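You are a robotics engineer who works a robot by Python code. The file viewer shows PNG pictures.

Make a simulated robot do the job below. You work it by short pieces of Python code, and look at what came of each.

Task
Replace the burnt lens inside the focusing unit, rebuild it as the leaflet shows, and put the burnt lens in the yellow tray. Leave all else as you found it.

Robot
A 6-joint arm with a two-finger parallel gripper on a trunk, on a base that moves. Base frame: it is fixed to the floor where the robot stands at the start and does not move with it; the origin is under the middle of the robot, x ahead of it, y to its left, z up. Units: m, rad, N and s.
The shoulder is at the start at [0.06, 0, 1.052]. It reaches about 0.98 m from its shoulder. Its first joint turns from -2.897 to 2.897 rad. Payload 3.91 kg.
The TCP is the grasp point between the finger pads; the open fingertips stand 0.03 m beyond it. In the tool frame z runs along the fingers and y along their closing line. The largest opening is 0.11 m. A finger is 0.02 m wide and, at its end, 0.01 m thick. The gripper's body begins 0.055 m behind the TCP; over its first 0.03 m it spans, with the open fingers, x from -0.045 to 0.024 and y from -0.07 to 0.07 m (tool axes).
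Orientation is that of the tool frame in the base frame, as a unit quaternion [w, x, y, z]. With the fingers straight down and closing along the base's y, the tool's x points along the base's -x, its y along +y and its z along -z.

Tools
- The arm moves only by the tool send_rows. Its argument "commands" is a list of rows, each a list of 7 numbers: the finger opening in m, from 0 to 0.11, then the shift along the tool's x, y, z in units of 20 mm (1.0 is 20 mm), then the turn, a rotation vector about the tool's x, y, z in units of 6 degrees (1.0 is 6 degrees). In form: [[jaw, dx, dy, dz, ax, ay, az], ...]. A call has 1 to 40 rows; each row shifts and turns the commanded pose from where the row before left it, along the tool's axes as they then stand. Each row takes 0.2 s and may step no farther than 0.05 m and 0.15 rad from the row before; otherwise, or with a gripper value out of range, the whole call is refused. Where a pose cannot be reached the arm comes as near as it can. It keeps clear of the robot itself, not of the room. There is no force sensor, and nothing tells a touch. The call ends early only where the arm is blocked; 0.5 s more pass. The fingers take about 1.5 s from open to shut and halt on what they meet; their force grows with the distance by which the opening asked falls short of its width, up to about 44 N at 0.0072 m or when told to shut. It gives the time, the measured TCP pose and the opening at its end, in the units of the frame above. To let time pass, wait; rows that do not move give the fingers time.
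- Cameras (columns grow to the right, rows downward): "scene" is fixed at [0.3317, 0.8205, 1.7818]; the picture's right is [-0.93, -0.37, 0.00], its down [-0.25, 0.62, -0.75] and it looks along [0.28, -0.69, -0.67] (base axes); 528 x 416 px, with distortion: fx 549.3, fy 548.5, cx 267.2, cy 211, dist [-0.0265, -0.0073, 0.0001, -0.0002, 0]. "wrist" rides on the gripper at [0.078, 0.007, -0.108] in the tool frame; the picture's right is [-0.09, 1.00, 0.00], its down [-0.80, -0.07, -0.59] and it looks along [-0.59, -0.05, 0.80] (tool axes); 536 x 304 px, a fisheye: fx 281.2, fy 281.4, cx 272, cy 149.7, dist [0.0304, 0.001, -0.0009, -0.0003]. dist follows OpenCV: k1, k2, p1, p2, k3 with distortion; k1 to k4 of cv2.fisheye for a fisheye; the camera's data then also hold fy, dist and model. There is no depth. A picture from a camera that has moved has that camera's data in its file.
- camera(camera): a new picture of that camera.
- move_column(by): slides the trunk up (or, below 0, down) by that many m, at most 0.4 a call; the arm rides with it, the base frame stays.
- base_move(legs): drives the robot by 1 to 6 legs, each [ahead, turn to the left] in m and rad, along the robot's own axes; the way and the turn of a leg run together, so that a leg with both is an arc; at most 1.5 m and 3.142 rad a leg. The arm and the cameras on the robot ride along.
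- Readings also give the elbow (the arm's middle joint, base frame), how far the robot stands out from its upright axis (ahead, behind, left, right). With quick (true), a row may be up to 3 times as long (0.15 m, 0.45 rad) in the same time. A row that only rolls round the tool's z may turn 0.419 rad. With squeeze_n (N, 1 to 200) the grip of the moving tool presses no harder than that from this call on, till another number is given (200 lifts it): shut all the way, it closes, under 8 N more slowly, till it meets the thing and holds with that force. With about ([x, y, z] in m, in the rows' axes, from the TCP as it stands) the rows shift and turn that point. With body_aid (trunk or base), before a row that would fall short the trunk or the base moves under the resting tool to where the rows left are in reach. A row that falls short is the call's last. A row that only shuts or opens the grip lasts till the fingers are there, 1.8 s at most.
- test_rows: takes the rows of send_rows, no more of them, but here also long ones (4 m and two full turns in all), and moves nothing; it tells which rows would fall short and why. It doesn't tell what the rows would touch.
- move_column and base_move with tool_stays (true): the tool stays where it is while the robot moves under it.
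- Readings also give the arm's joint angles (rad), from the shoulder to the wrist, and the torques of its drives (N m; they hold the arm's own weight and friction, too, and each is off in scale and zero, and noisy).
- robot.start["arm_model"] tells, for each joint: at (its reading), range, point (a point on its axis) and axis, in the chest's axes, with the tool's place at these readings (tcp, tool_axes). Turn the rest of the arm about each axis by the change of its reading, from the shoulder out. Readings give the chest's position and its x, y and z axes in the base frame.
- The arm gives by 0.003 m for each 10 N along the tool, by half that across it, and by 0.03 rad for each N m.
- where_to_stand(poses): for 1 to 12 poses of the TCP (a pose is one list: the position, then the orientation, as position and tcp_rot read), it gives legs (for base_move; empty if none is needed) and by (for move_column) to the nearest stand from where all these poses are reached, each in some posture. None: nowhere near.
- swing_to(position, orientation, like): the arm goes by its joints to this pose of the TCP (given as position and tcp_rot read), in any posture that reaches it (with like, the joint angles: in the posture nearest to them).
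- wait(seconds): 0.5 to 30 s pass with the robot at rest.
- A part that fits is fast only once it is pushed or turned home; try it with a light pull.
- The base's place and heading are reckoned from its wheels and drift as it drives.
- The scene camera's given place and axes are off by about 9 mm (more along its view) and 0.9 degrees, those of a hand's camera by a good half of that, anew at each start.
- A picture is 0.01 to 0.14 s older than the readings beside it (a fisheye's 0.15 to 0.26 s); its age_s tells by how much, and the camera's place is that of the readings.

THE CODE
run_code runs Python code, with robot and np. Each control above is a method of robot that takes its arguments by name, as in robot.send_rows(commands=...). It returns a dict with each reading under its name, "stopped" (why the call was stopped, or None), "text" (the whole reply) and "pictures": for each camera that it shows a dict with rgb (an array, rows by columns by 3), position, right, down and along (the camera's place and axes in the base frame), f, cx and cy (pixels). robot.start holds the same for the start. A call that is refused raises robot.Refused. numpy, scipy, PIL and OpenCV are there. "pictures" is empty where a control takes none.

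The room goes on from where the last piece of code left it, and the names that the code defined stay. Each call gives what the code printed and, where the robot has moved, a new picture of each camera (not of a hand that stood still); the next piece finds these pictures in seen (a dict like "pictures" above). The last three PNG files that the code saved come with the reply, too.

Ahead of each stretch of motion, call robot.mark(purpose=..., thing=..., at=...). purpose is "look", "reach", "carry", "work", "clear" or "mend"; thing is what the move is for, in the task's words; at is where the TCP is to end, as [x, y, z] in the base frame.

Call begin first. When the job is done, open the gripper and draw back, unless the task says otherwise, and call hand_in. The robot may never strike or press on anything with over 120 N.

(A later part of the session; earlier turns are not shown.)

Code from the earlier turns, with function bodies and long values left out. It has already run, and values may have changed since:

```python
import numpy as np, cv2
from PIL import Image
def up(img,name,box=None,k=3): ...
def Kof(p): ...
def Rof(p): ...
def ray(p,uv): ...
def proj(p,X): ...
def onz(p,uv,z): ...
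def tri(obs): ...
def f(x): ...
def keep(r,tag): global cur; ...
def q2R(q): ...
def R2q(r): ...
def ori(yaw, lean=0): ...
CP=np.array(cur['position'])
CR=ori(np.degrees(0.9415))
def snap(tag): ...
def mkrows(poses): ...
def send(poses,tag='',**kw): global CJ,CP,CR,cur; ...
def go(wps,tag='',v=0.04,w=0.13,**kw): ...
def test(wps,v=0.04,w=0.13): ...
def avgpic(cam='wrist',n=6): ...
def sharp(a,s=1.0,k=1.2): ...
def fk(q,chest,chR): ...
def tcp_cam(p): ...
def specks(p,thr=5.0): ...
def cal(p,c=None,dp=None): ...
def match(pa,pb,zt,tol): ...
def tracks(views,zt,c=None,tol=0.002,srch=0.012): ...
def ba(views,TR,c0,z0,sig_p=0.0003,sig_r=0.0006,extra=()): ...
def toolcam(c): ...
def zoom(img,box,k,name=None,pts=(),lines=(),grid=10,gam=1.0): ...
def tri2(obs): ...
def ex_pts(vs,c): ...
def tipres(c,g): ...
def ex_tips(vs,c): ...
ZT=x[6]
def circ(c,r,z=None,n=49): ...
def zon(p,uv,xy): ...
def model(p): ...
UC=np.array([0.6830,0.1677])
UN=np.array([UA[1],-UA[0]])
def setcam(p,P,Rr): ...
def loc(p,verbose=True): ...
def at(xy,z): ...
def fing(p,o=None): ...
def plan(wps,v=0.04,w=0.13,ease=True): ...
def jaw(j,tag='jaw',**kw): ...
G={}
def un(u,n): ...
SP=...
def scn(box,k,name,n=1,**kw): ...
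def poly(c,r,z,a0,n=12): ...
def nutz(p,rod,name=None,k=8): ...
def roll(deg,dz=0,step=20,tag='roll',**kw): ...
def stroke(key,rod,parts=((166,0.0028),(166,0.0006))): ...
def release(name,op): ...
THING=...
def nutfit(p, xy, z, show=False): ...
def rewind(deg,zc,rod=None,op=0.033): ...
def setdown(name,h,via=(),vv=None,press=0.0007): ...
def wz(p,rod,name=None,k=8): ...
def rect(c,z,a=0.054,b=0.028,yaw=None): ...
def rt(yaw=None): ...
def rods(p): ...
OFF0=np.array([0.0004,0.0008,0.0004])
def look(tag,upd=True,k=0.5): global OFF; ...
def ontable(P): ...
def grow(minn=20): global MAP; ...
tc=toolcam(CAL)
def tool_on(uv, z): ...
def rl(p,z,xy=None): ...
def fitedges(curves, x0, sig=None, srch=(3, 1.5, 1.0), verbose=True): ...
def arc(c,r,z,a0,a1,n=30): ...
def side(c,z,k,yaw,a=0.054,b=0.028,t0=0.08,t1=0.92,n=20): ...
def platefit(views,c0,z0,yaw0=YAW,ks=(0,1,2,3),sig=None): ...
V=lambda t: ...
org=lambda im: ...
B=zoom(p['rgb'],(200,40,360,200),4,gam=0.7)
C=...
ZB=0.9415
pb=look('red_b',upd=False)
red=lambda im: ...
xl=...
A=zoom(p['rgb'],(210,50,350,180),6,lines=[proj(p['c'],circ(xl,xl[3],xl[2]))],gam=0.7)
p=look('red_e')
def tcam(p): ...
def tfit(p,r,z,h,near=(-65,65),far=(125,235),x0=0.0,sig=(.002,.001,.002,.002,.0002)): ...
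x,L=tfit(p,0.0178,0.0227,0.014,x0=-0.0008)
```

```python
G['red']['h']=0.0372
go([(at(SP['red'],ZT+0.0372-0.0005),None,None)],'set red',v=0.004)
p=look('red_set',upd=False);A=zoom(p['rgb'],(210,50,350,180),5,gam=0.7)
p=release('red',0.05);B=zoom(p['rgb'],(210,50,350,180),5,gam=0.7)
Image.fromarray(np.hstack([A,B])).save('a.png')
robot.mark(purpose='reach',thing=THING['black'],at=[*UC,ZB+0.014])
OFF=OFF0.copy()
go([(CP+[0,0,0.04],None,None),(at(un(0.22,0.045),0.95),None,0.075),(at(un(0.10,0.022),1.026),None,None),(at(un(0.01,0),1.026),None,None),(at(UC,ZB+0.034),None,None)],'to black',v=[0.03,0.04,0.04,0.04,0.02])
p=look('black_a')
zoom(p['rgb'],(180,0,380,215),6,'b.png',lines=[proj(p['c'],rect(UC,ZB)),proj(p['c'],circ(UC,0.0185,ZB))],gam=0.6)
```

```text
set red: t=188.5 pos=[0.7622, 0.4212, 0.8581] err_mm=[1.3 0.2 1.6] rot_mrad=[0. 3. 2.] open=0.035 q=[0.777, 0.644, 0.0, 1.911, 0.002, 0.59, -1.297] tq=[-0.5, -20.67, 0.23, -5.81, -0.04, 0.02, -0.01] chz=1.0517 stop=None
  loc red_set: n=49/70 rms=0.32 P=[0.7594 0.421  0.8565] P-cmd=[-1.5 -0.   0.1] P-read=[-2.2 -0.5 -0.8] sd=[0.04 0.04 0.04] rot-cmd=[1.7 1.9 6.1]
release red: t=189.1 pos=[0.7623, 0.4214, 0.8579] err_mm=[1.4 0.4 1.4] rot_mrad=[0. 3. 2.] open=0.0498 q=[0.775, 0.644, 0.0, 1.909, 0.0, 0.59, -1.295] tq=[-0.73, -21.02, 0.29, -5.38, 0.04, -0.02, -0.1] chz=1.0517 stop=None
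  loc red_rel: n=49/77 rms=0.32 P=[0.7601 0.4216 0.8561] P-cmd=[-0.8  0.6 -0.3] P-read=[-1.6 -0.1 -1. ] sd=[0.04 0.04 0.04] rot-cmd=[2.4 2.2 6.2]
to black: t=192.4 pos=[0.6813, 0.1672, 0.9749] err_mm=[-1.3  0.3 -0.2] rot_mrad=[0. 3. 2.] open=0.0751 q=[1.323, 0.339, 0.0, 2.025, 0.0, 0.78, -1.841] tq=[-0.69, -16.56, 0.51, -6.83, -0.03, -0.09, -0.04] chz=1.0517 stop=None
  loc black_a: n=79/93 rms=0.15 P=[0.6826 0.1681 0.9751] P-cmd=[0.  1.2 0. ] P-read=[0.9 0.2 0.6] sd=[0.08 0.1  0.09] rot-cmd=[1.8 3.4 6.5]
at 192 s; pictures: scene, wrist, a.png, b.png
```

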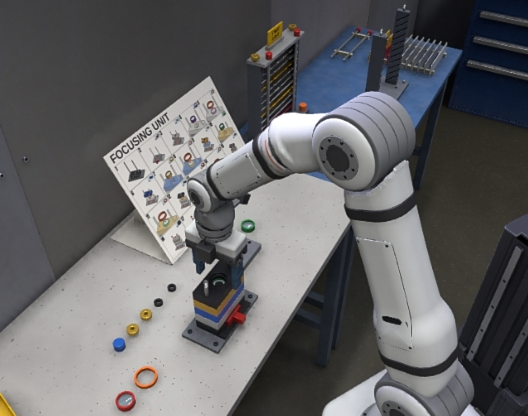

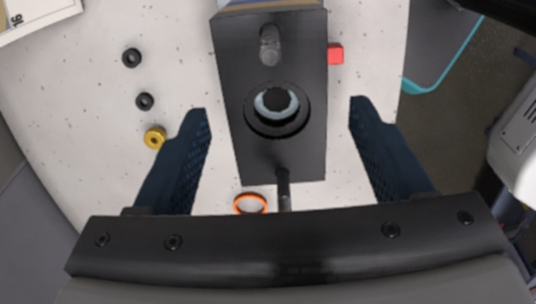

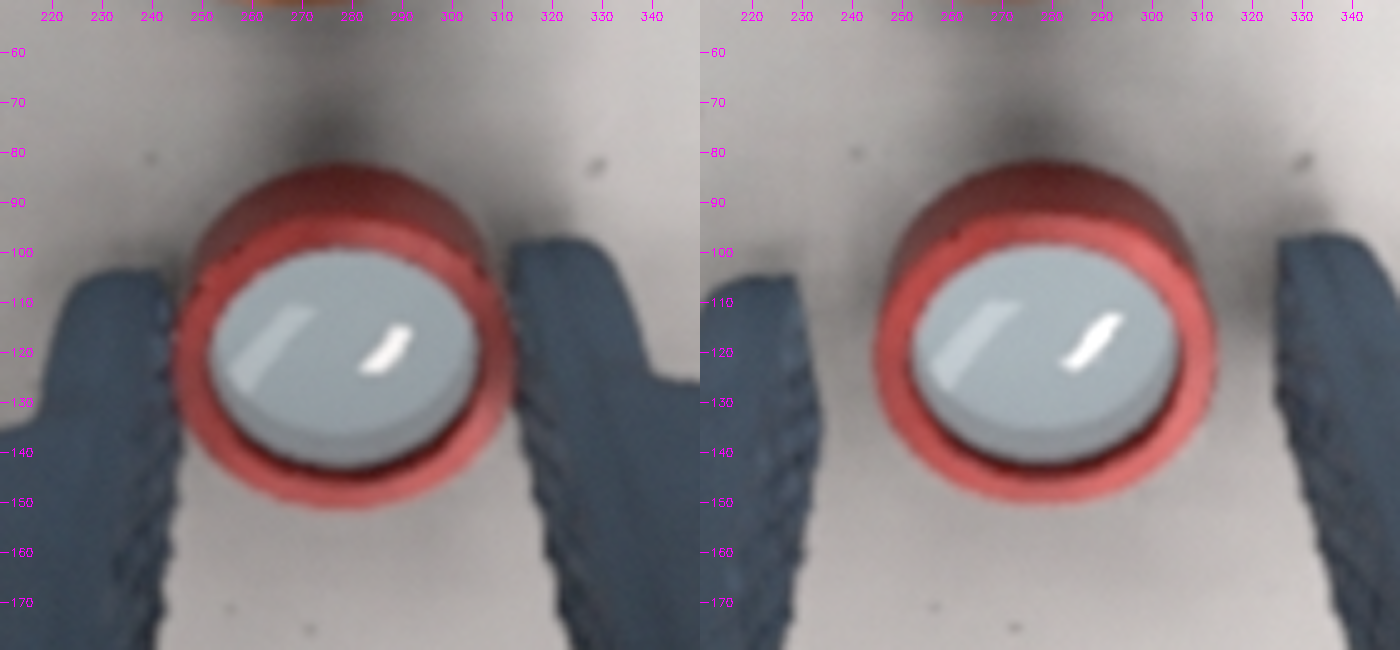

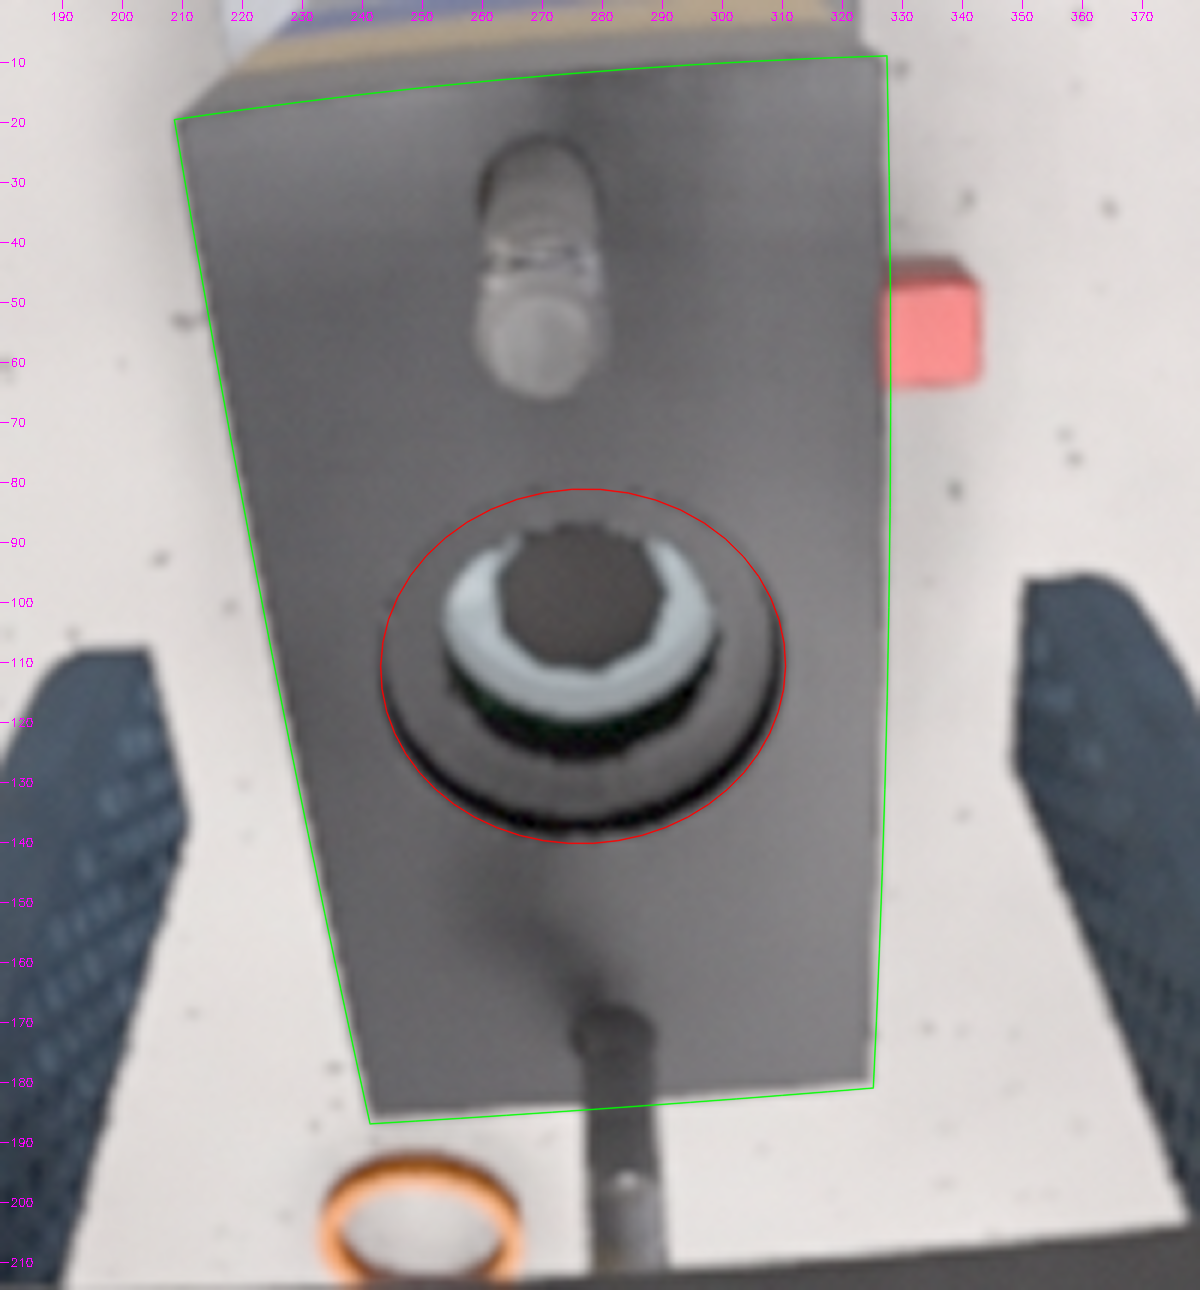

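```python
go([(at(UC,ZB+0.0145),None,0.068)],'down black',v=0.010)
p=look('black_b',upd=False)
e=np.r_[UC,ZB+0.0145]-p['P'];print(e)
if abs(e[:2]@UN)>0.001: send([(CP+[e[0],e[1],0],CR,0.064)],'centre')
jaw(0.0,'grip black',squeeze_n=35)
p=look('black_c',upd=False)
G['black']=dict(P=p['P'].copy(),R=p['R'],cp=CP.copy(),img=p['rgb'].copy(),open=p['open'],v=p)
A=zoom(p['rgb'],(180,0,380,215),4,lines=[proj(p['c'],rect(UC,ZB))]+rods(p),gam=0.6)
robot.mark(purpose='carry',thing=THING['black'],at=[*SP['black'],0.856])
go([(CP+[0,0,0.02],None,None)],'lift black',v=0.007)
p=look('black_d',upd=False)
B=zoom(p['rgb'],(180,0,380,215),4,lines=rods(p),gam=0.6)
Image.fromarray(np.hstack([A,B])).save('a.png')
_=scn((170,230,280,340),9,'b.png')
```

```text
down black: t=193.4 pos=[0.6834, 0.1675, 0.9546] err_mm=[ 0.6  0.8 -1.2] rot_mrad=[-3.  3.  2.] open=0.0677 q=[1.325, 0.375, 0.0, 2.037, -0.002, 0.733, -1.843] tq=[-0.96, -16.34, 0.29, -6.46, 0.05, -0.08, -0.02] chz=1.0517 stop=None
  loc black_b: n=64/75 rms=0.14 P=[0.6837 0.1669 0.9546] P-cmd=[ 0.9  0.2 -1.2] P-read=[-0.1 -0.4  0.5] sd=[0.08 0.1  0.09] rot-cmd=[3.2 5.7 6.9]
[-0.0007  0.0008  0.0014]
grip black: t=194.8 pos=[0.6834, 0.1677, 0.9541] err_mm=[ 0.6  1.  -1.7] rot_mrad=[-3.  3.  2.] open=0.056 q=[1.325, 0.375, 0.0, 2.039, 0.0, 0.731, -1.843] tq=[-0.44, -18.07, 0.31, -7.06, 0.05, -0.06, -0.1] chz=1.0517 stop=None
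  loc black_c: n=63/78 rms=0.12 P=[0.6836 0.1673 0.9539] P-cmd=[ 0.8  0.6 -1.9] P-read=[-0.2 -0.2  0.3] sd=[0.08 0.11 0.09] rot-cmd=[1.4 5.5 6.6]
lift black: t=196.5 pos=[0.6831, 0.1679, 0.9752] err_mm=[ 0.3  1.2 -0.6] rot_mrad=[-3.  3.  2.] open=0.056 q=[1.325, 0.34, 0.0, 2.021, 0.0, 0.784, -1.843] tq=[-0.55, -18.06, 0.48, -7.57, 0.04, -0.16, -0.07] chz=1.0517 stop=None
  loc black_d: n=67/71 rms=0.15 P=[0.6835 0.1673 0.9748] P-cmd=[ 0.7  0.6 -1. ] P-read=[-0.8 -0.1 -0.4] sd=[0.1  0.13 0.11] rot-cmd=[2.  5.  6.7]
at 197 s; pictures: scene, wrist, a.png, b.png
```

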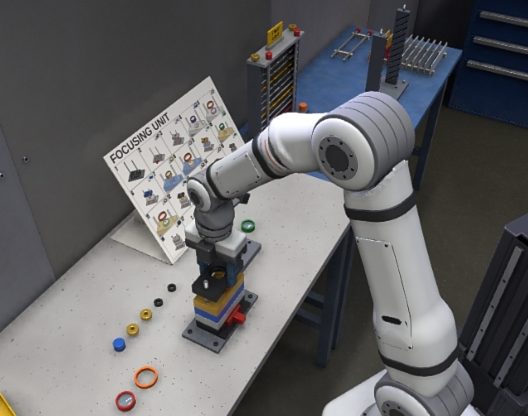

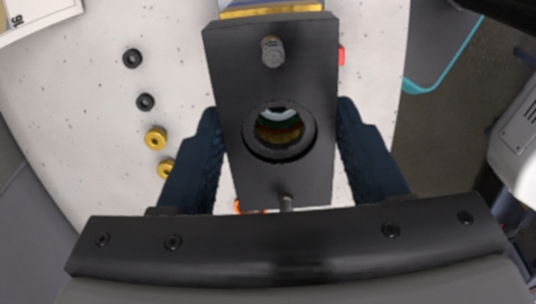

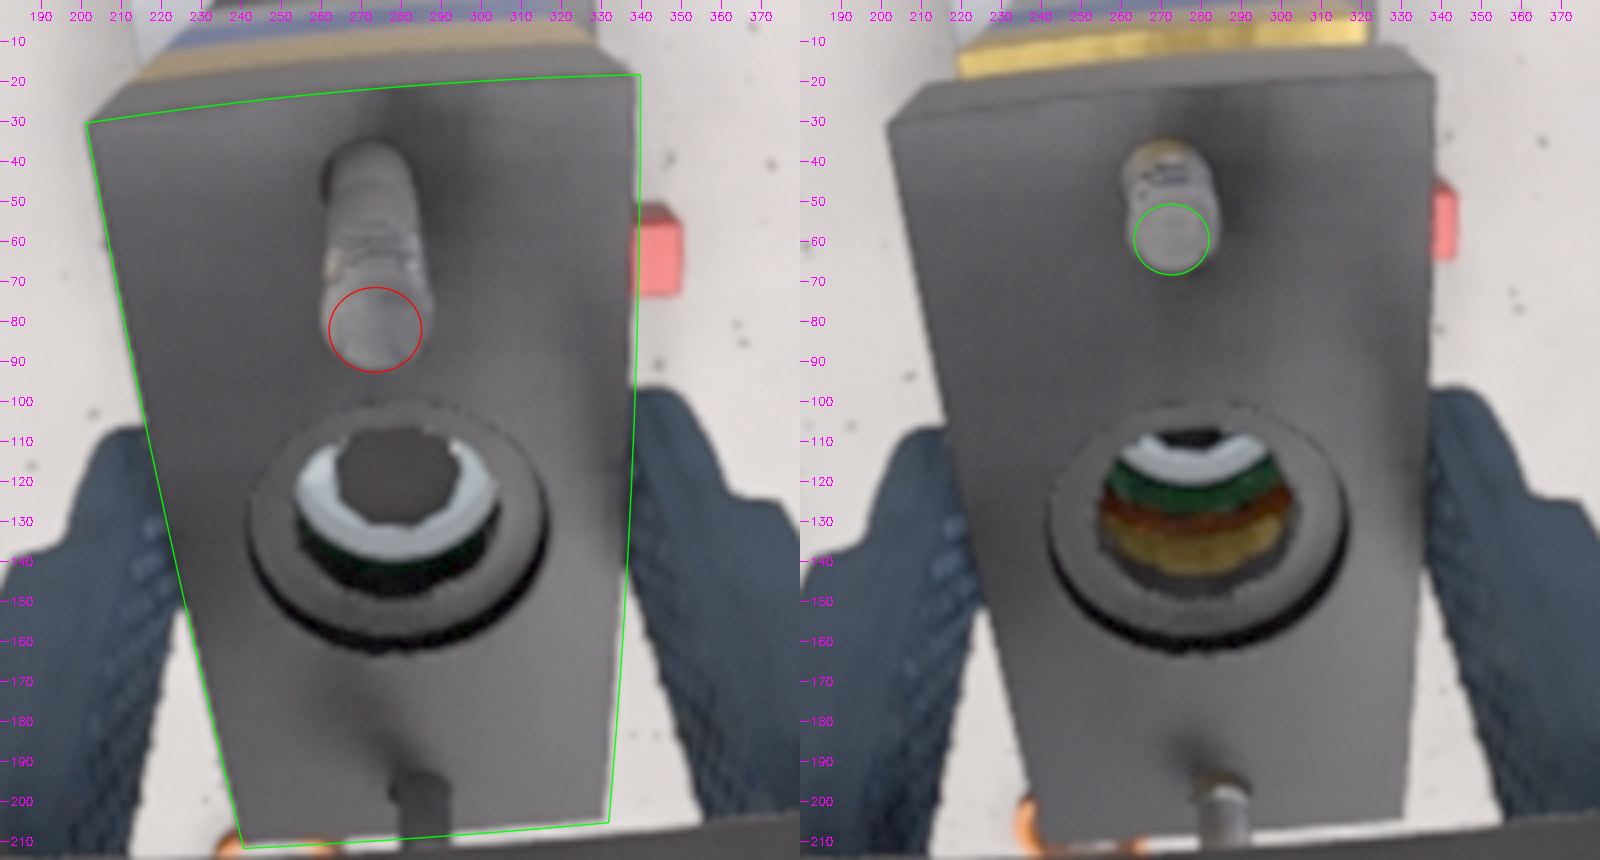

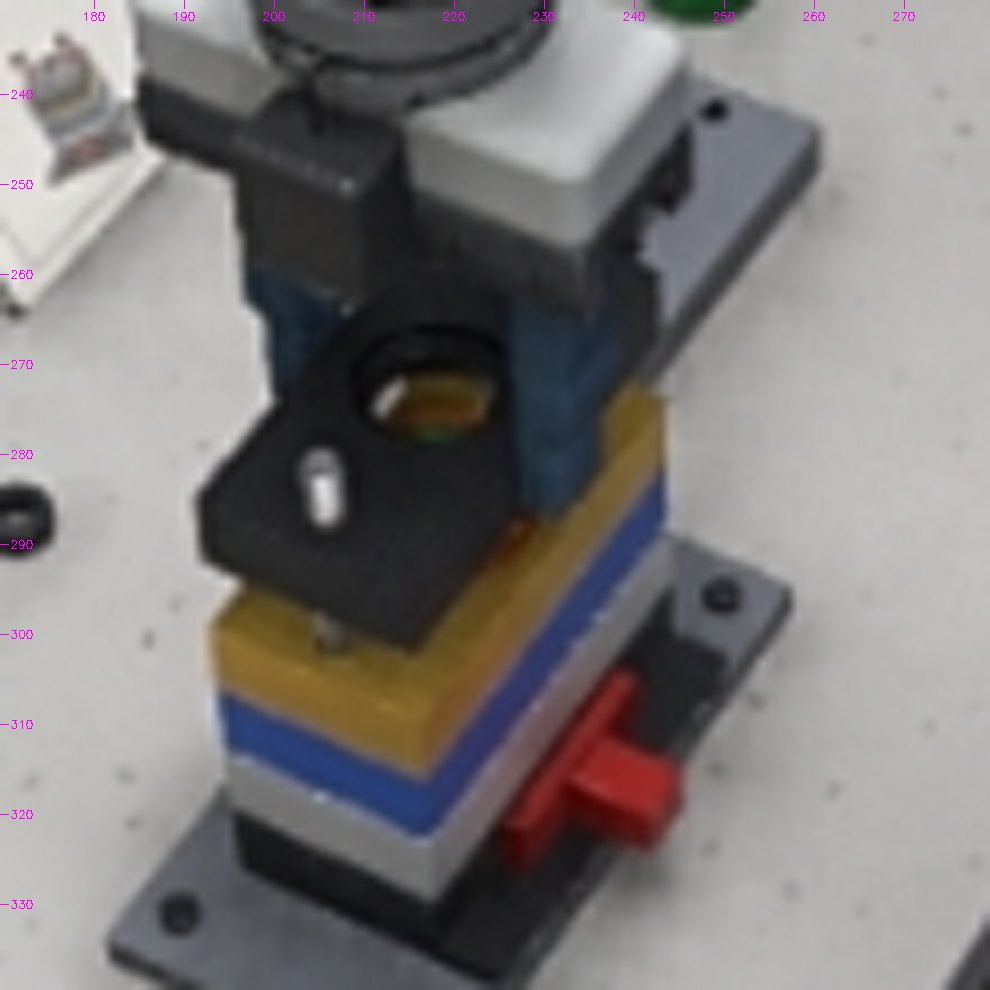

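```python
G['black']['h']=0.0344
up1=np.array([CP[0],CP[1],1.028])
OFF=OFF0+[0.001,0,0]
p=setdown('black',0.0344,via=[(up1,None,None),(at(un(-0.11,-0.035),1.024),None,None),(at(SP['black'],0.96),None,None)],vv=[0.014,0.035,0.035],press=0.0005)
A=zoom(p['rgb'],(180,0,380,215),4,gam=0.6)
p=release('black',0.07)
B=zoom(p['rgb'],(180,0,380,215),4,gam=0.6)
Image.fromarray(np.hstack([A,B])).save('a.png')
```

```text
to spot: t=200.0 pos=[0.6183, 0.003, 0.8605] err_mm=[-0.8  0.5  0.4] rot_mrad=[-3.  3.  2.] open=0.056 q=[1.691, 0.614, 0.0, 1.963, -0.003, 0.567, -2.208] tq=[-0.59, -22.25, 0.41, -6.27, 0.05, 0.07, -0.08] chz=1.0517 stop=None
  loc black_above: n=11/29 rms=0.15 P=[0.6202 0.0014 0.8602] P-cmd=[ 1.1 -1.1  0.1] P-read=[ 1.2 -1.3  0.1] sd=[0.09 0.1  0.15] rot-cmd=[3.4 4.6 9.8]
set black: t=200.7 pos=[0.6207, 0.0045, 0.8536] err_mm=[1.  1.  0.8] rot_mrad=[-3.  3.  2.] open=0.056 q=[1.688, 0.627, 0.0, 1.962, -0.003, 0.557, -2.204] tq=[-0.64, -19.23, 0.31, -4.66, 0.45, -0.27, -0.2] chz=1.0519 stop=None
  loc black_set: n=11/28 rms=0.21 P=[0.621  0.0028 0.8537] P-cmd=[ 1.3 -0.7  0.9] P-read=[ 0.5 -1.3 -0. ] sd=[0.09 0.1  0.15] rot-cmd=[2.4 5.5 9.3]
release black: t=201.3 pos=[0.6204, 0.0045, 0.8517] err_mm=[ 0.7  1.  -1.1] rot_mrad=[0. 3. 2.] open=0.0699 q=[1.688, 0.63, 0.0, 1.963, -0.003, 0.552, -2.206] tq=[-0.51, -21.05, 0.4, -4.82, 0.05, -0.13, -0.07] chz=1.0517 stop=None
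  loc black_rel: n=11/27 rms=0.26 P=[0.6213 0.0026 0.8511] P-cmd=[ 1.6 -0.9 -1.6] P-read=[ 1.1 -1.9 -0.1] sd=[0.08 0.09 0.11] rot-cmd=[3.1 5.2 9.8]
at 201 s; pictures: scene, wrist, a.png
```

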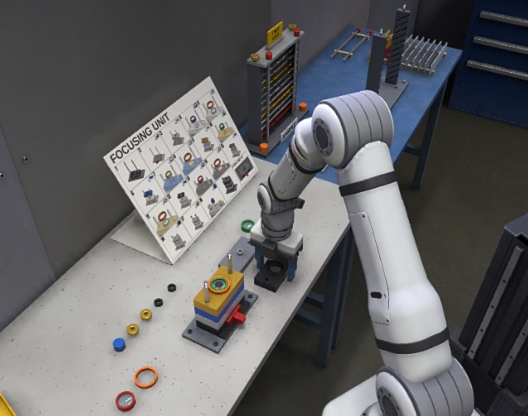

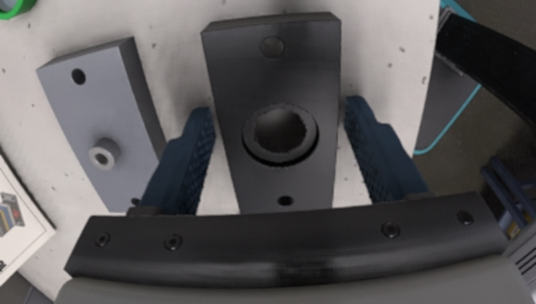

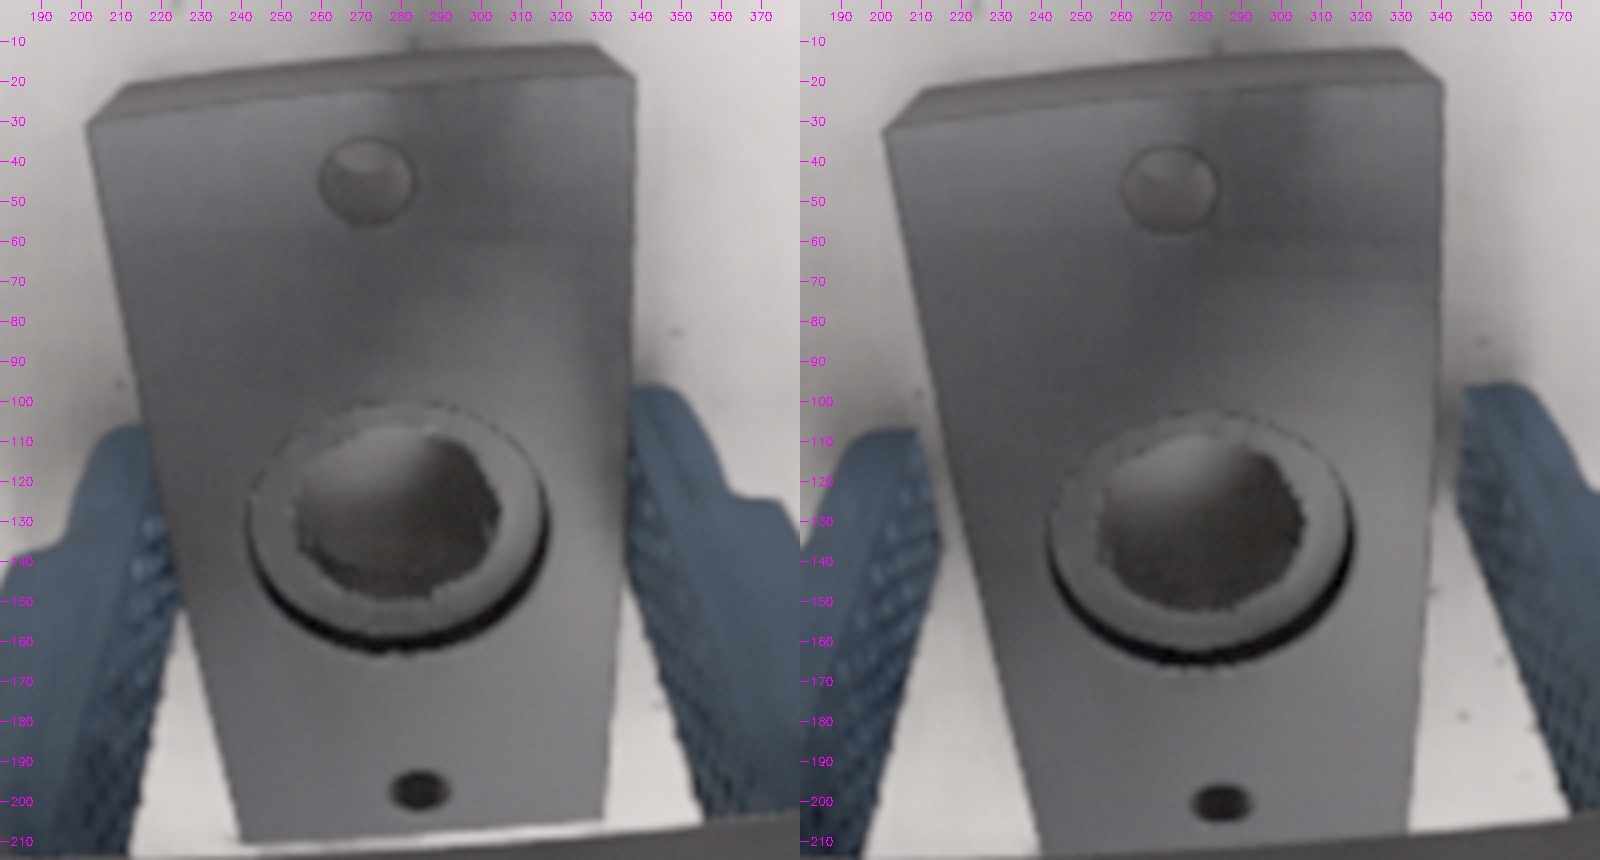

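```python
ZG=ZB-0.022
robot.mark(purpose='reach',thing=THING['ring2'],at=[*UC,ZG+0.0315])
OFF=OFF0.copy()
go([(CP+[0,0,0.04],None,None),(at(un(-0.15,-0.04),0.98),None,None),(at(un(-0.08,-0.015),1.026),None,0.06),(at(un(-0.01,0),1.024),None,None),(at(UC,1.005),None,None),(at(UC,ZG+0.046),None,None)],'to ring2',v=[0.03,0.04,0.04,0.04,0.03,0.018])
p=look('ring2_a')
platefit([p],UC,ZG,sig=[.0003,.0003,.003,.005])
zoom(p['rgb'],(180,0,380,215),6,'a.png',lines=rl(p,ZG+0.001),gam=0.8)
```

```text
to ring2: t=204.3 pos=[0.6842, 0.1675, 0.9637] err_mm=[ 1.6  0.6 -1.4] rot_mrad=[-3.  0.  2.] open=0.0601 q=[1.321, 0.358, 0.0, 2.033, -0.003, 0.75, -1.836] tq=[-0.08, -16.36, 0.32, -6.08, 0.01, -0.06, -0.13] chz=1.0517 stop=None
  loc ring2_a: n=81/95 rms=0.16 P=[0.684  0.168  0.9639] P-cmd=[ 1.4  1.1 -1.2] P-read=[-0.6 -0.5 -0.4] sd=[0.08 0.1  0.09] rot-cmd=[-0.4  1.8  6.2]
  fit [0.6833 0.1674 0.9189 1.4644] sd_mm [0.05 0.05 0.12 1.42] n [16, 20, 20, 20] med px 0.13
   yaw 83.90593965770296 offset u,n mm [-0.27  0.31]
at 204 s; pictures: scene, wrist, a.png
```

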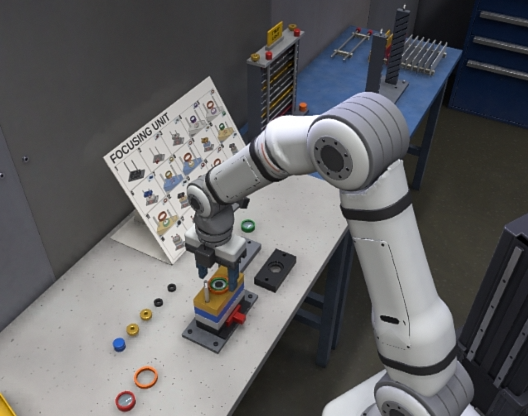

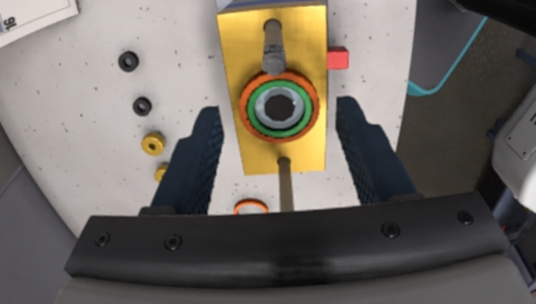

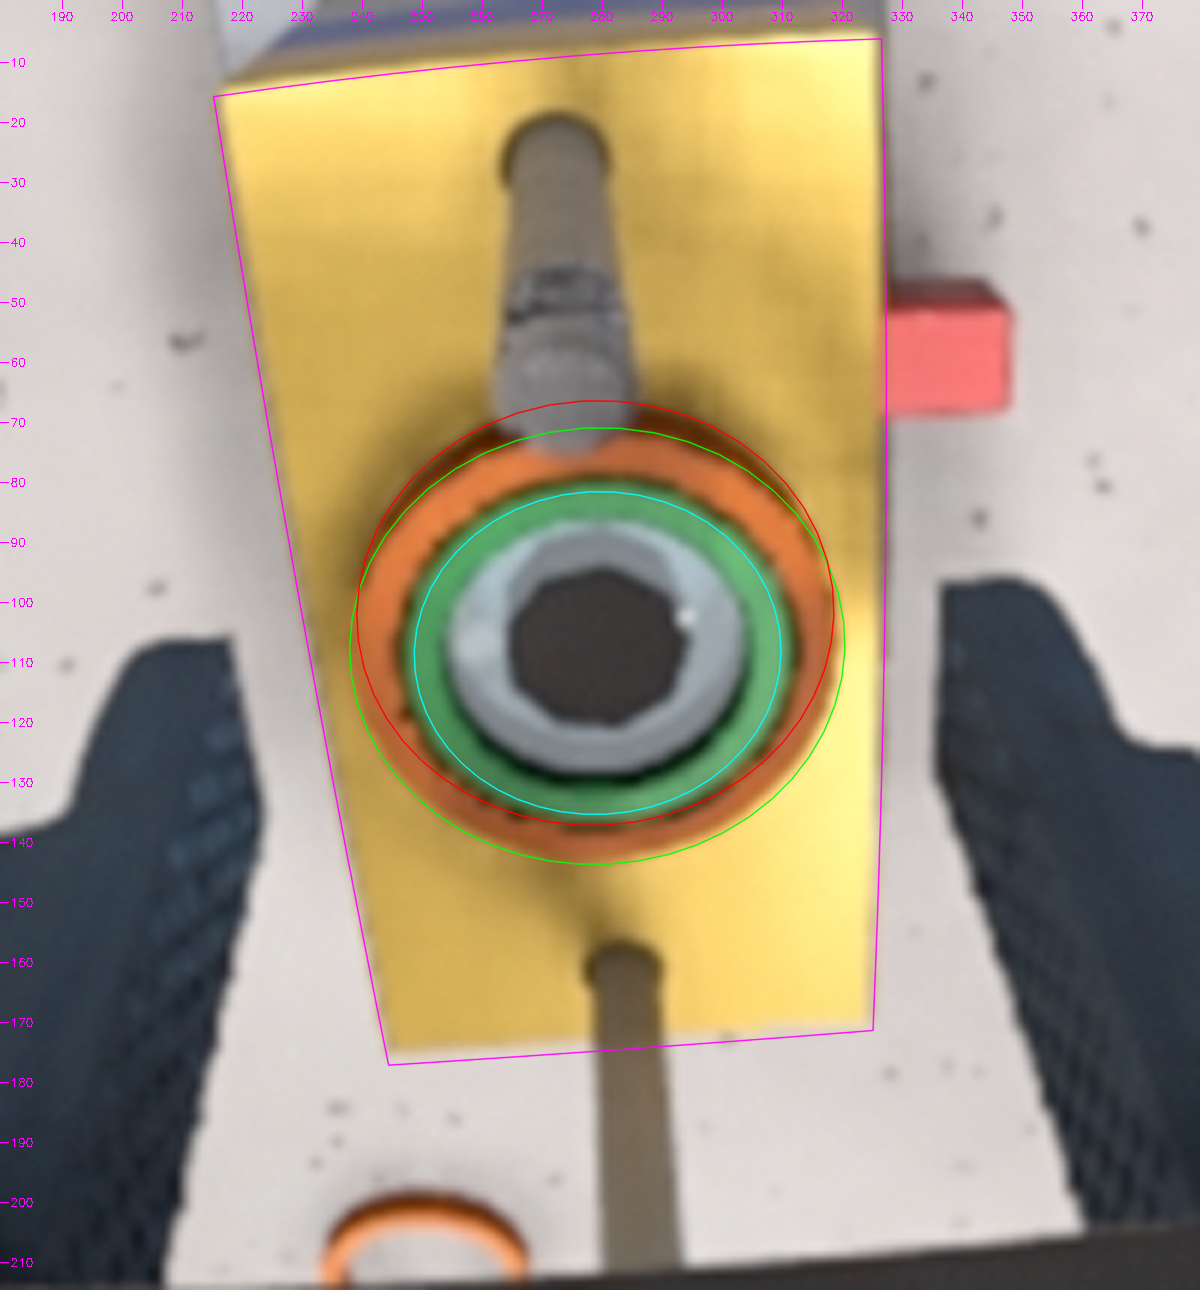

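```python
ZG=0.9192
go([(at(UC,ZG+0.0322),None,0.057)],'down ring2',v=0.008)
p=look('ring2_c',upd=False)
jaw(0.0,'grip ring2',squeeze_n=18)
p=look('ring2_d',upd=False)
G['ring2']=dict(P=p['P'].copy(),R=p['R'],cp=CP.copy(),img=p['rgb'].copy(),open=p['open'],h=p['P'][2]-ZG,v=p)
A=zoom(p['rgb'],(200,40,360,200),5,lines=rl(p,ZG+0.001),gam=0.8)
robot.mark(purpose='carry',thing=THING['ring2'],at=[*SP['ring2'],0.851])
go([(CP+[0,0,0.018],None,None)],'lift ring2',v=0.007)
p=look('ring2_e',upd=False)
Image.fromarray(np.hstack([A,zoom(p['rgb'],(200,40,360,200),5,gam=0.8)])).save('a.png')
```

```text
down ring2: t=205.5 pos=[0.6805, 0.1686, 0.9529] err_mm=[-1.6  1.9  1.1] rot_mrad=[-3.  0.  2.] open=0.0575 q=[1.325, 0.374, 0.0, 2.049, -0.003, 0.717, -1.84] tq=[-0.35, -16.28, 0.39, -6.07, 0.02, -0.13, -0.07] chz=1.0517 stop=None
  loc ring2_c: n=76/89 rms=0.13 P=[0.6813 0.1676 0.9518] P-cmd=[-0.8  0.8 -0. ] P-read=[ 0.3 -0.3 -0.6] sd=[0.07 0.09 0.08] rot-cmd=[-1.6  0.7  6.1]
grip ring2: t=206.9 pos=[0.6809, 0.1684, 0.9531] err_mm=[-1.2  1.7  1.3] rot_mrad=[-3. -3.  2.] open=0.0445 q=[1.325, 0.374, 0.0, 2.049, -0.003, 0.717, -1.84] tq=[-0.4, -16.42, 0.28, -6.19, 0.07, -0.05, -0.01] chz=1.0517 stop=None
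  loc ring2_d: n=68/82 rms=0.14 P=[0.6817 0.1673 0.9521] P-cmd=[-0.4  0.6  0.3] P-read=[ 0.3 -0.3 -0.4] sd=[0.08 0.11 0.09] rot-cmd=[-2.2  0.7  6.2]
lift ring2: t=208.3 pos=[0.6808, 0.1678, 0.9709] err_mm=[-1.3  1.1  1.1] rot_mrad=[-3.  0.  2.] open=0.0442 q=[1.325, 0.344, 0.0, 2.033, -0.003, 0.763, -1.84] tq=[-0.3, -16.82, 0.44, -6.62, 0.05, 0.05, -0.14] chz=1.0517 stop=None
  loc ring2_e: n=74/86 rms=0.16 P=[0.682  0.1675 0.9692] P-cmd=[-0.1  0.7 -0.7] P-read=[ 1.2 -0.7 -1.1] sd=[0.09 0.11 0.1 ] rot-cmd=[-0.9  1.2  6.1]
at 208 s; pictures: scene, wrist, a.png
```

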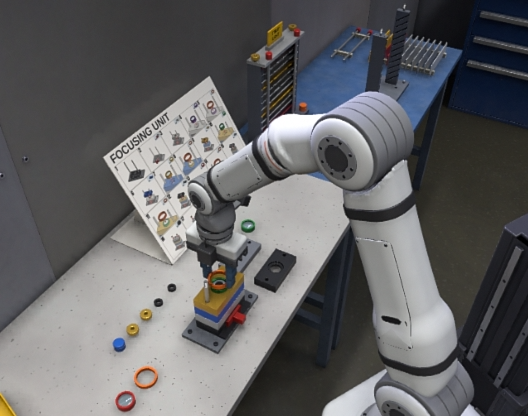

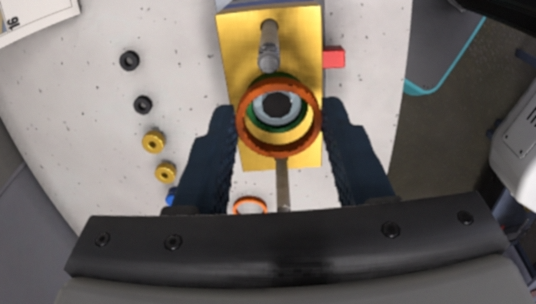

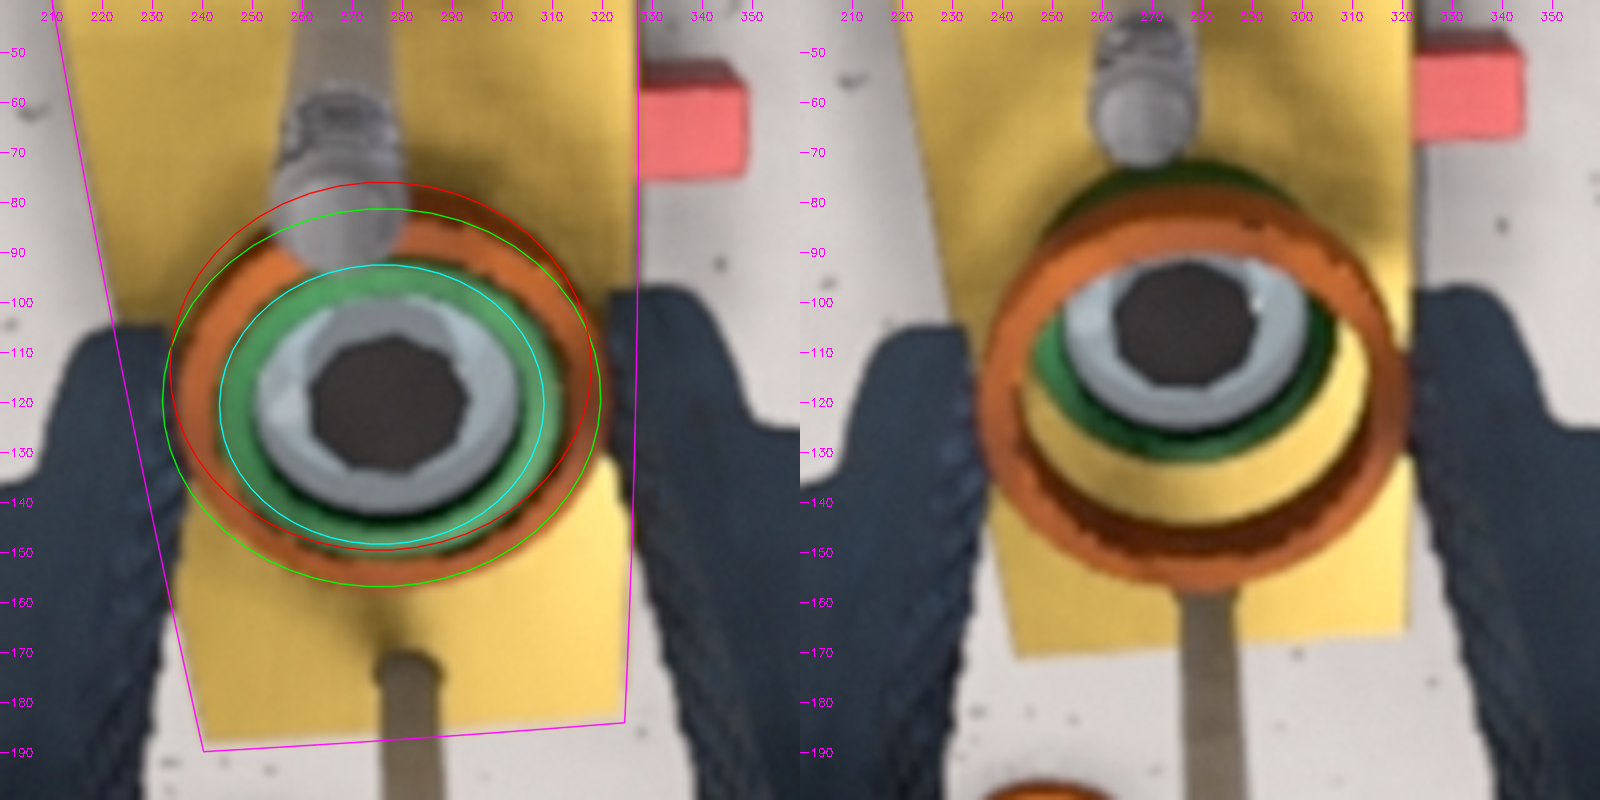

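```python
OFF=OFF0+[0,0.0006,0]
p=setdown('ring2',0.0325,via=[(at(UC,1.026),None,None),(at(un(0.11,-0.018),1.022),None,None),(at(un(0.195,-0.03),0.96),None,None)],vv=[0.025,0.04,0.04],press=0.0003)
A=zoom(p['rgb'],(200,40,360,200),4,gam=0.7)
p=release('ring2',0.057);B=zoom(p['rgb'],(200,40,360,200),4,gam=0.7)
robot.mark(purpose='reach',thing=THING['burnt'],at=[*UC,ZG+0.0318])
OFF=OFF0.copy()
go([(CP+[0,0,0.04],None,None),(at(un(0.19,-0.028),0.96),None,None),(at(un(0.10,-0.014),1.026),None,0.05),(at(un(0.01,0),1.024),None,None),(at(UC,1.005),None,None),(at(UC,ZG+0.046),None,None)],'to burnt',v=[0.03,0.04,0.04,0.04,0.03,0.018])
p=look('burnt_a')
C=zoom(p['rgb'],(200,40,360,200),4,lines=[proj(p['c'],circ(UC,0.0178,ZG+0.009)),proj(p['c'],circ(UC,0.0178,ZG))],gam=0.7)
Image.fromarray(np.hstack([A,B,C])).save('a.png')
```

```text
to spot: t=211.4 pos=[0.6732, 0.3671, 0.8588] err_mm=[-0.5 -1.2  0.6] rot_mrad=[-3. -3.  2.] open=0.0442 q=[0.867, 0.503, 0.0, 2.211, -0.007, 0.428, -1.379] tq=[-1.04, -17.07, 0.37, -4.24, -0.06, -0.08, 0.03] chz=1.0517 stop=None
  loc ring2_above: n=57/71 rms=0.24 P=[0.6737 0.3678 0.8583] P-cmd=[-0.  -0.5  0.1] P-read=[ 0.   0.2 -1. ] sd=[0.04 0.05 0.06] rot-cmd=[-1.9  0.7  5.6]
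set ring2: t=212.0 pos=[0.6729, 0.371, 0.8511] err_mm=[-1.   1.4  0. ] rot_mrad=[-3.  0.  2.] open=0.0442 q=[0.86, 0.52, 0.0, 2.211, -0.009, 0.412, -1.37] tq=[-0.78, -17.49, 0.28, -4.19, 0.15, 0.0, -0.09] chz=1.0517 stop=None
  loc ring2_set: n=51/64 rms=0.23 P=[0.6738 0.3695 0.8532] P-cmd=[-0.1 -0.1  2.1] P-read=[ 0.6 -1.4  2.2] sd=[0.04 0.05 0.06] rot-cmd=[-2.2  0.5  5.4]
release ring2: t=212.5 pos=[0.6732, 0.3712, 0.8509] err_mm=[-0.7  1.6 -0.2] rot_mrad=[-3.  0.  2.] open=0.0574 q=[0.86, 0.52, 0.0, 2.21, -0.009, 0.412, -1.372] tq=[-0.53, -17.19, 0.45, -4.18, 0.1, -0.09, -0.09] chz=1.0517 stop=None
  loc ring2_rel: n=51/66 rms=0.23 P=[0.6732 0.3705 0.8507] P-cmd=[-0.7  0.9 -0.4] P-read=[-0.3 -0.4 -0.1] sd=[0.04 0.04 0.06] rot-cmd=[-1.9  1.3  6.4]
to burnt: t=215.6 pos=[0.6831, 0.1668, 0.9658] err_mm=[ 0.5 -0.1  1. ] rot_mrad=[0. 0. 5.] open=0.0505 q=[1.326, 0.356, 0.0, 2.028, -0.002, 0.757, -1.845] tq=[-0.3, -16.8, 0.41, -6.21, 0.12, -0.02, -0.13] chz=1.0517 stop=None
  loc burnt_a: n=76/92 rms=0.14 P=[0.6839 0.1663 0.9654] P-cmd=[ 1.3 -0.6  0.6] P-read=[ 0.5  0.3 -0.3] sd=[0.08 0.1  0.09] rot-cmd=[1.  3.5 8.1]
at 216 s; pictures: scene, wrist, a.png
```

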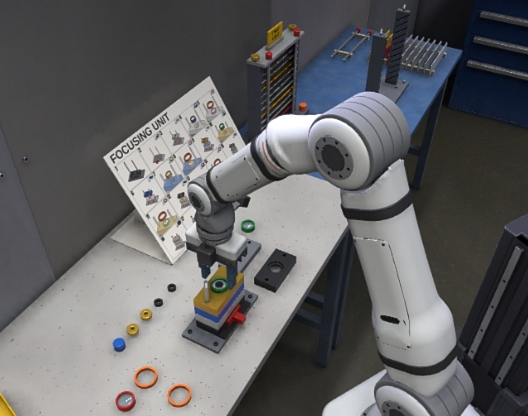

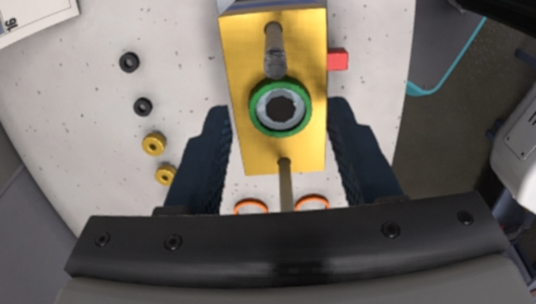

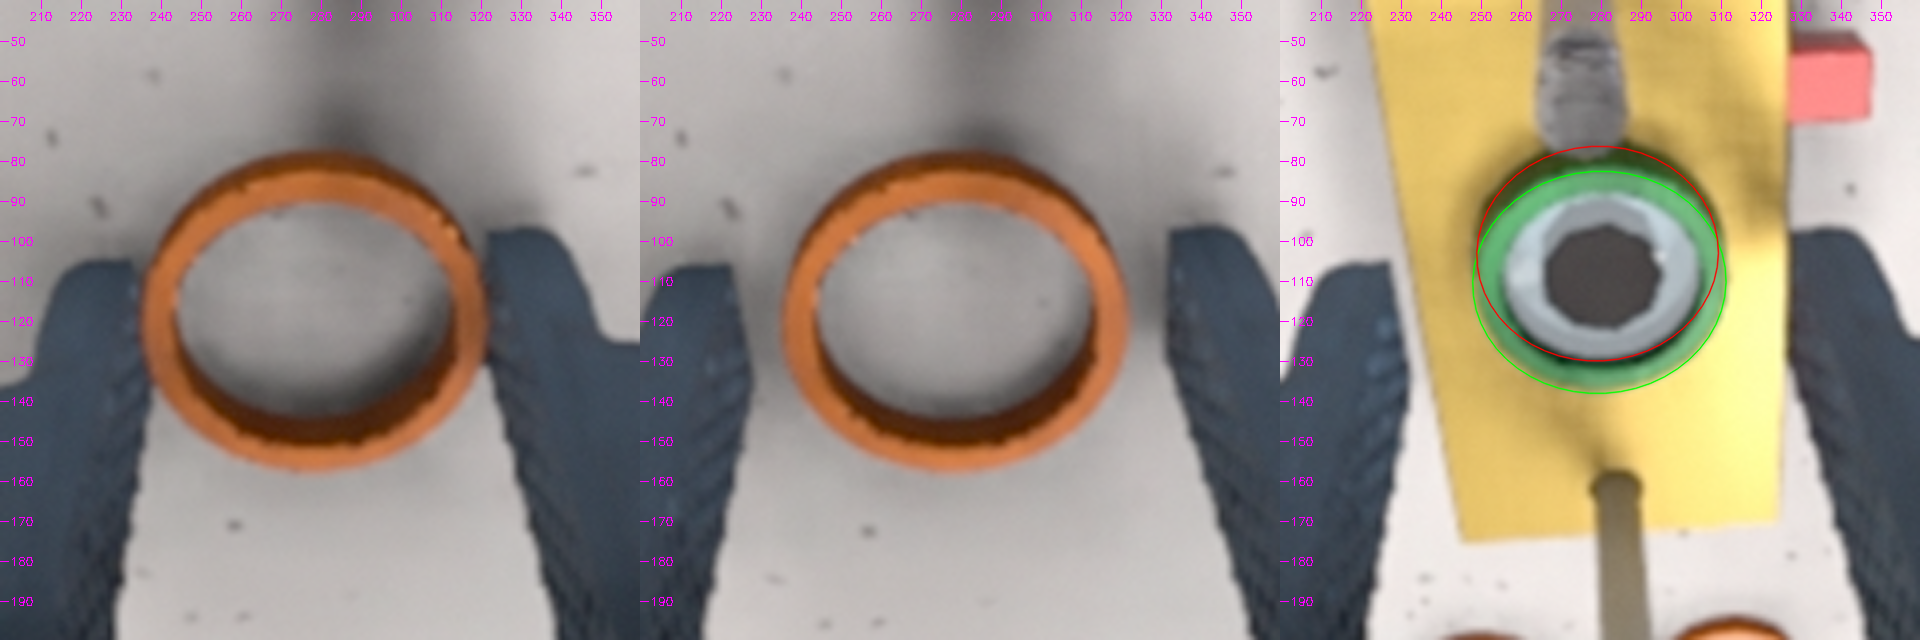

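```python
SP['burnt']=un(0.135,0.078)
go([(at(UC,ZG+0.032),None,0.048)],'down burnt',v=0.008)
p=look('burnt_b',upd=False)
jaw(0.0,'grip burnt',squeeze_n=18)
p=look('burnt_c',upd=False)
G['burnt']=dict(P=p['P'].copy(),R=p['R'],cp=CP.copy(),img=p['rgb'].copy(),open=p['open'],v=p)
A=zoom(p['rgb'],(210,50,350,180),6,lines=[proj(p['c'],circ(UC,0.0178,ZG+0.009))],gam=0.7)
robot.mark(purpose='carry',thing=THING['burnt'],at=[*SP['burnt'],0.856])
go([(CP+[0,0,0.02],None,None)],'lift burnt',v=0.007)
p=look('burnt_d',upd=False)
x,L=tfit(p,0.0178,G['burnt']['P'][2]-ZG-0.009,0.014,x0=-0.0005)
Image.fromarray(np.hstack([A,zoom(p['rgb'],(210,50,350,180),6,lines=L,gam=0.7)])).save('a.png')
```

```text
down burnt: t=216.7 pos=[0.6831, 0.1682, 0.9507] err_mm=[0.9 0.6 0. ] rot_mrad=[0. 0. 5.] open=0.0478 q=[1.323, 0.382, 0.0, 2.044, -0.002, 0.717, -1.841] tq=[-0.65, -17.08, 0.18, -5.81, 0.12, 0.01, -0.1] chz=1.0517 stop=None
  loc burnt_b: n=74/85 rms=0.13 P=[0.6843 0.1673 0.9505] P-cmd=[ 2.2 -0.3 -0.2] P-read=[ 0.9 -0.4  0.4] sd=[0.08 0.1  0.09] rot-cmd=[0.2 2.6 7.9]
grip burnt: t=218.1 pos=[0.6831, 0.1682, 0.9508] err_mm=[0.9 0.6 0.1] rot_mrad=[-1. -1.  5.] open=0.0349 q=[1.323, 0.382, 0.0, 2.044, -0.002, 0.716, -1.843] tq=[-0.5, -17.21, 0.27, -6.0, 0.03, -0.1, -0.07] chz=1.0517 stop=None
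  loc burnt_c: n=75/85 rms=0.16 P=[0.6835 0.1675 0.9497] P-cmd=[ 1.3 -0.  -1. ] P-read=[-0.1 -0.2 -0.4] sd=[0.07 0.11 0.08] rot-cmd=[0.6 1.3 8. ]
lift burnt: t=219.6 pos=[0.6842, 0.1683, 0.968] err_mm=[ 2.   0.7 -2.7] rot_mrad=[-1. -1.  5.] open=0.0349 q=[1.323, 0.349, 0.0, 2.028, -0.002, 0.764, -1.841] tq=[-0.36, -17.35, 0.14, -6.78, 0.0, 0.13, -0.08] chz=1.0517 stop=None
  loc burnt_d: n=76/87 rms=0.14 P=[0.6837 0.168  0.9688] P-cmd=[ 1.6  0.4 -1.9] P-read=[-0.3 -0.   0.7] sd=[0.09 0.11 0.09] rot-cmd=[-0.7  1.8  8.1]
  fit [-0.0004  0.      0.0224  0.0139  0.0177] sd_mm [0.76 0.07 1.24 0.25 0.18] n [30, 27, 30] med px 0.15
at 220 s; pictures: scene, wrist, a.png
```

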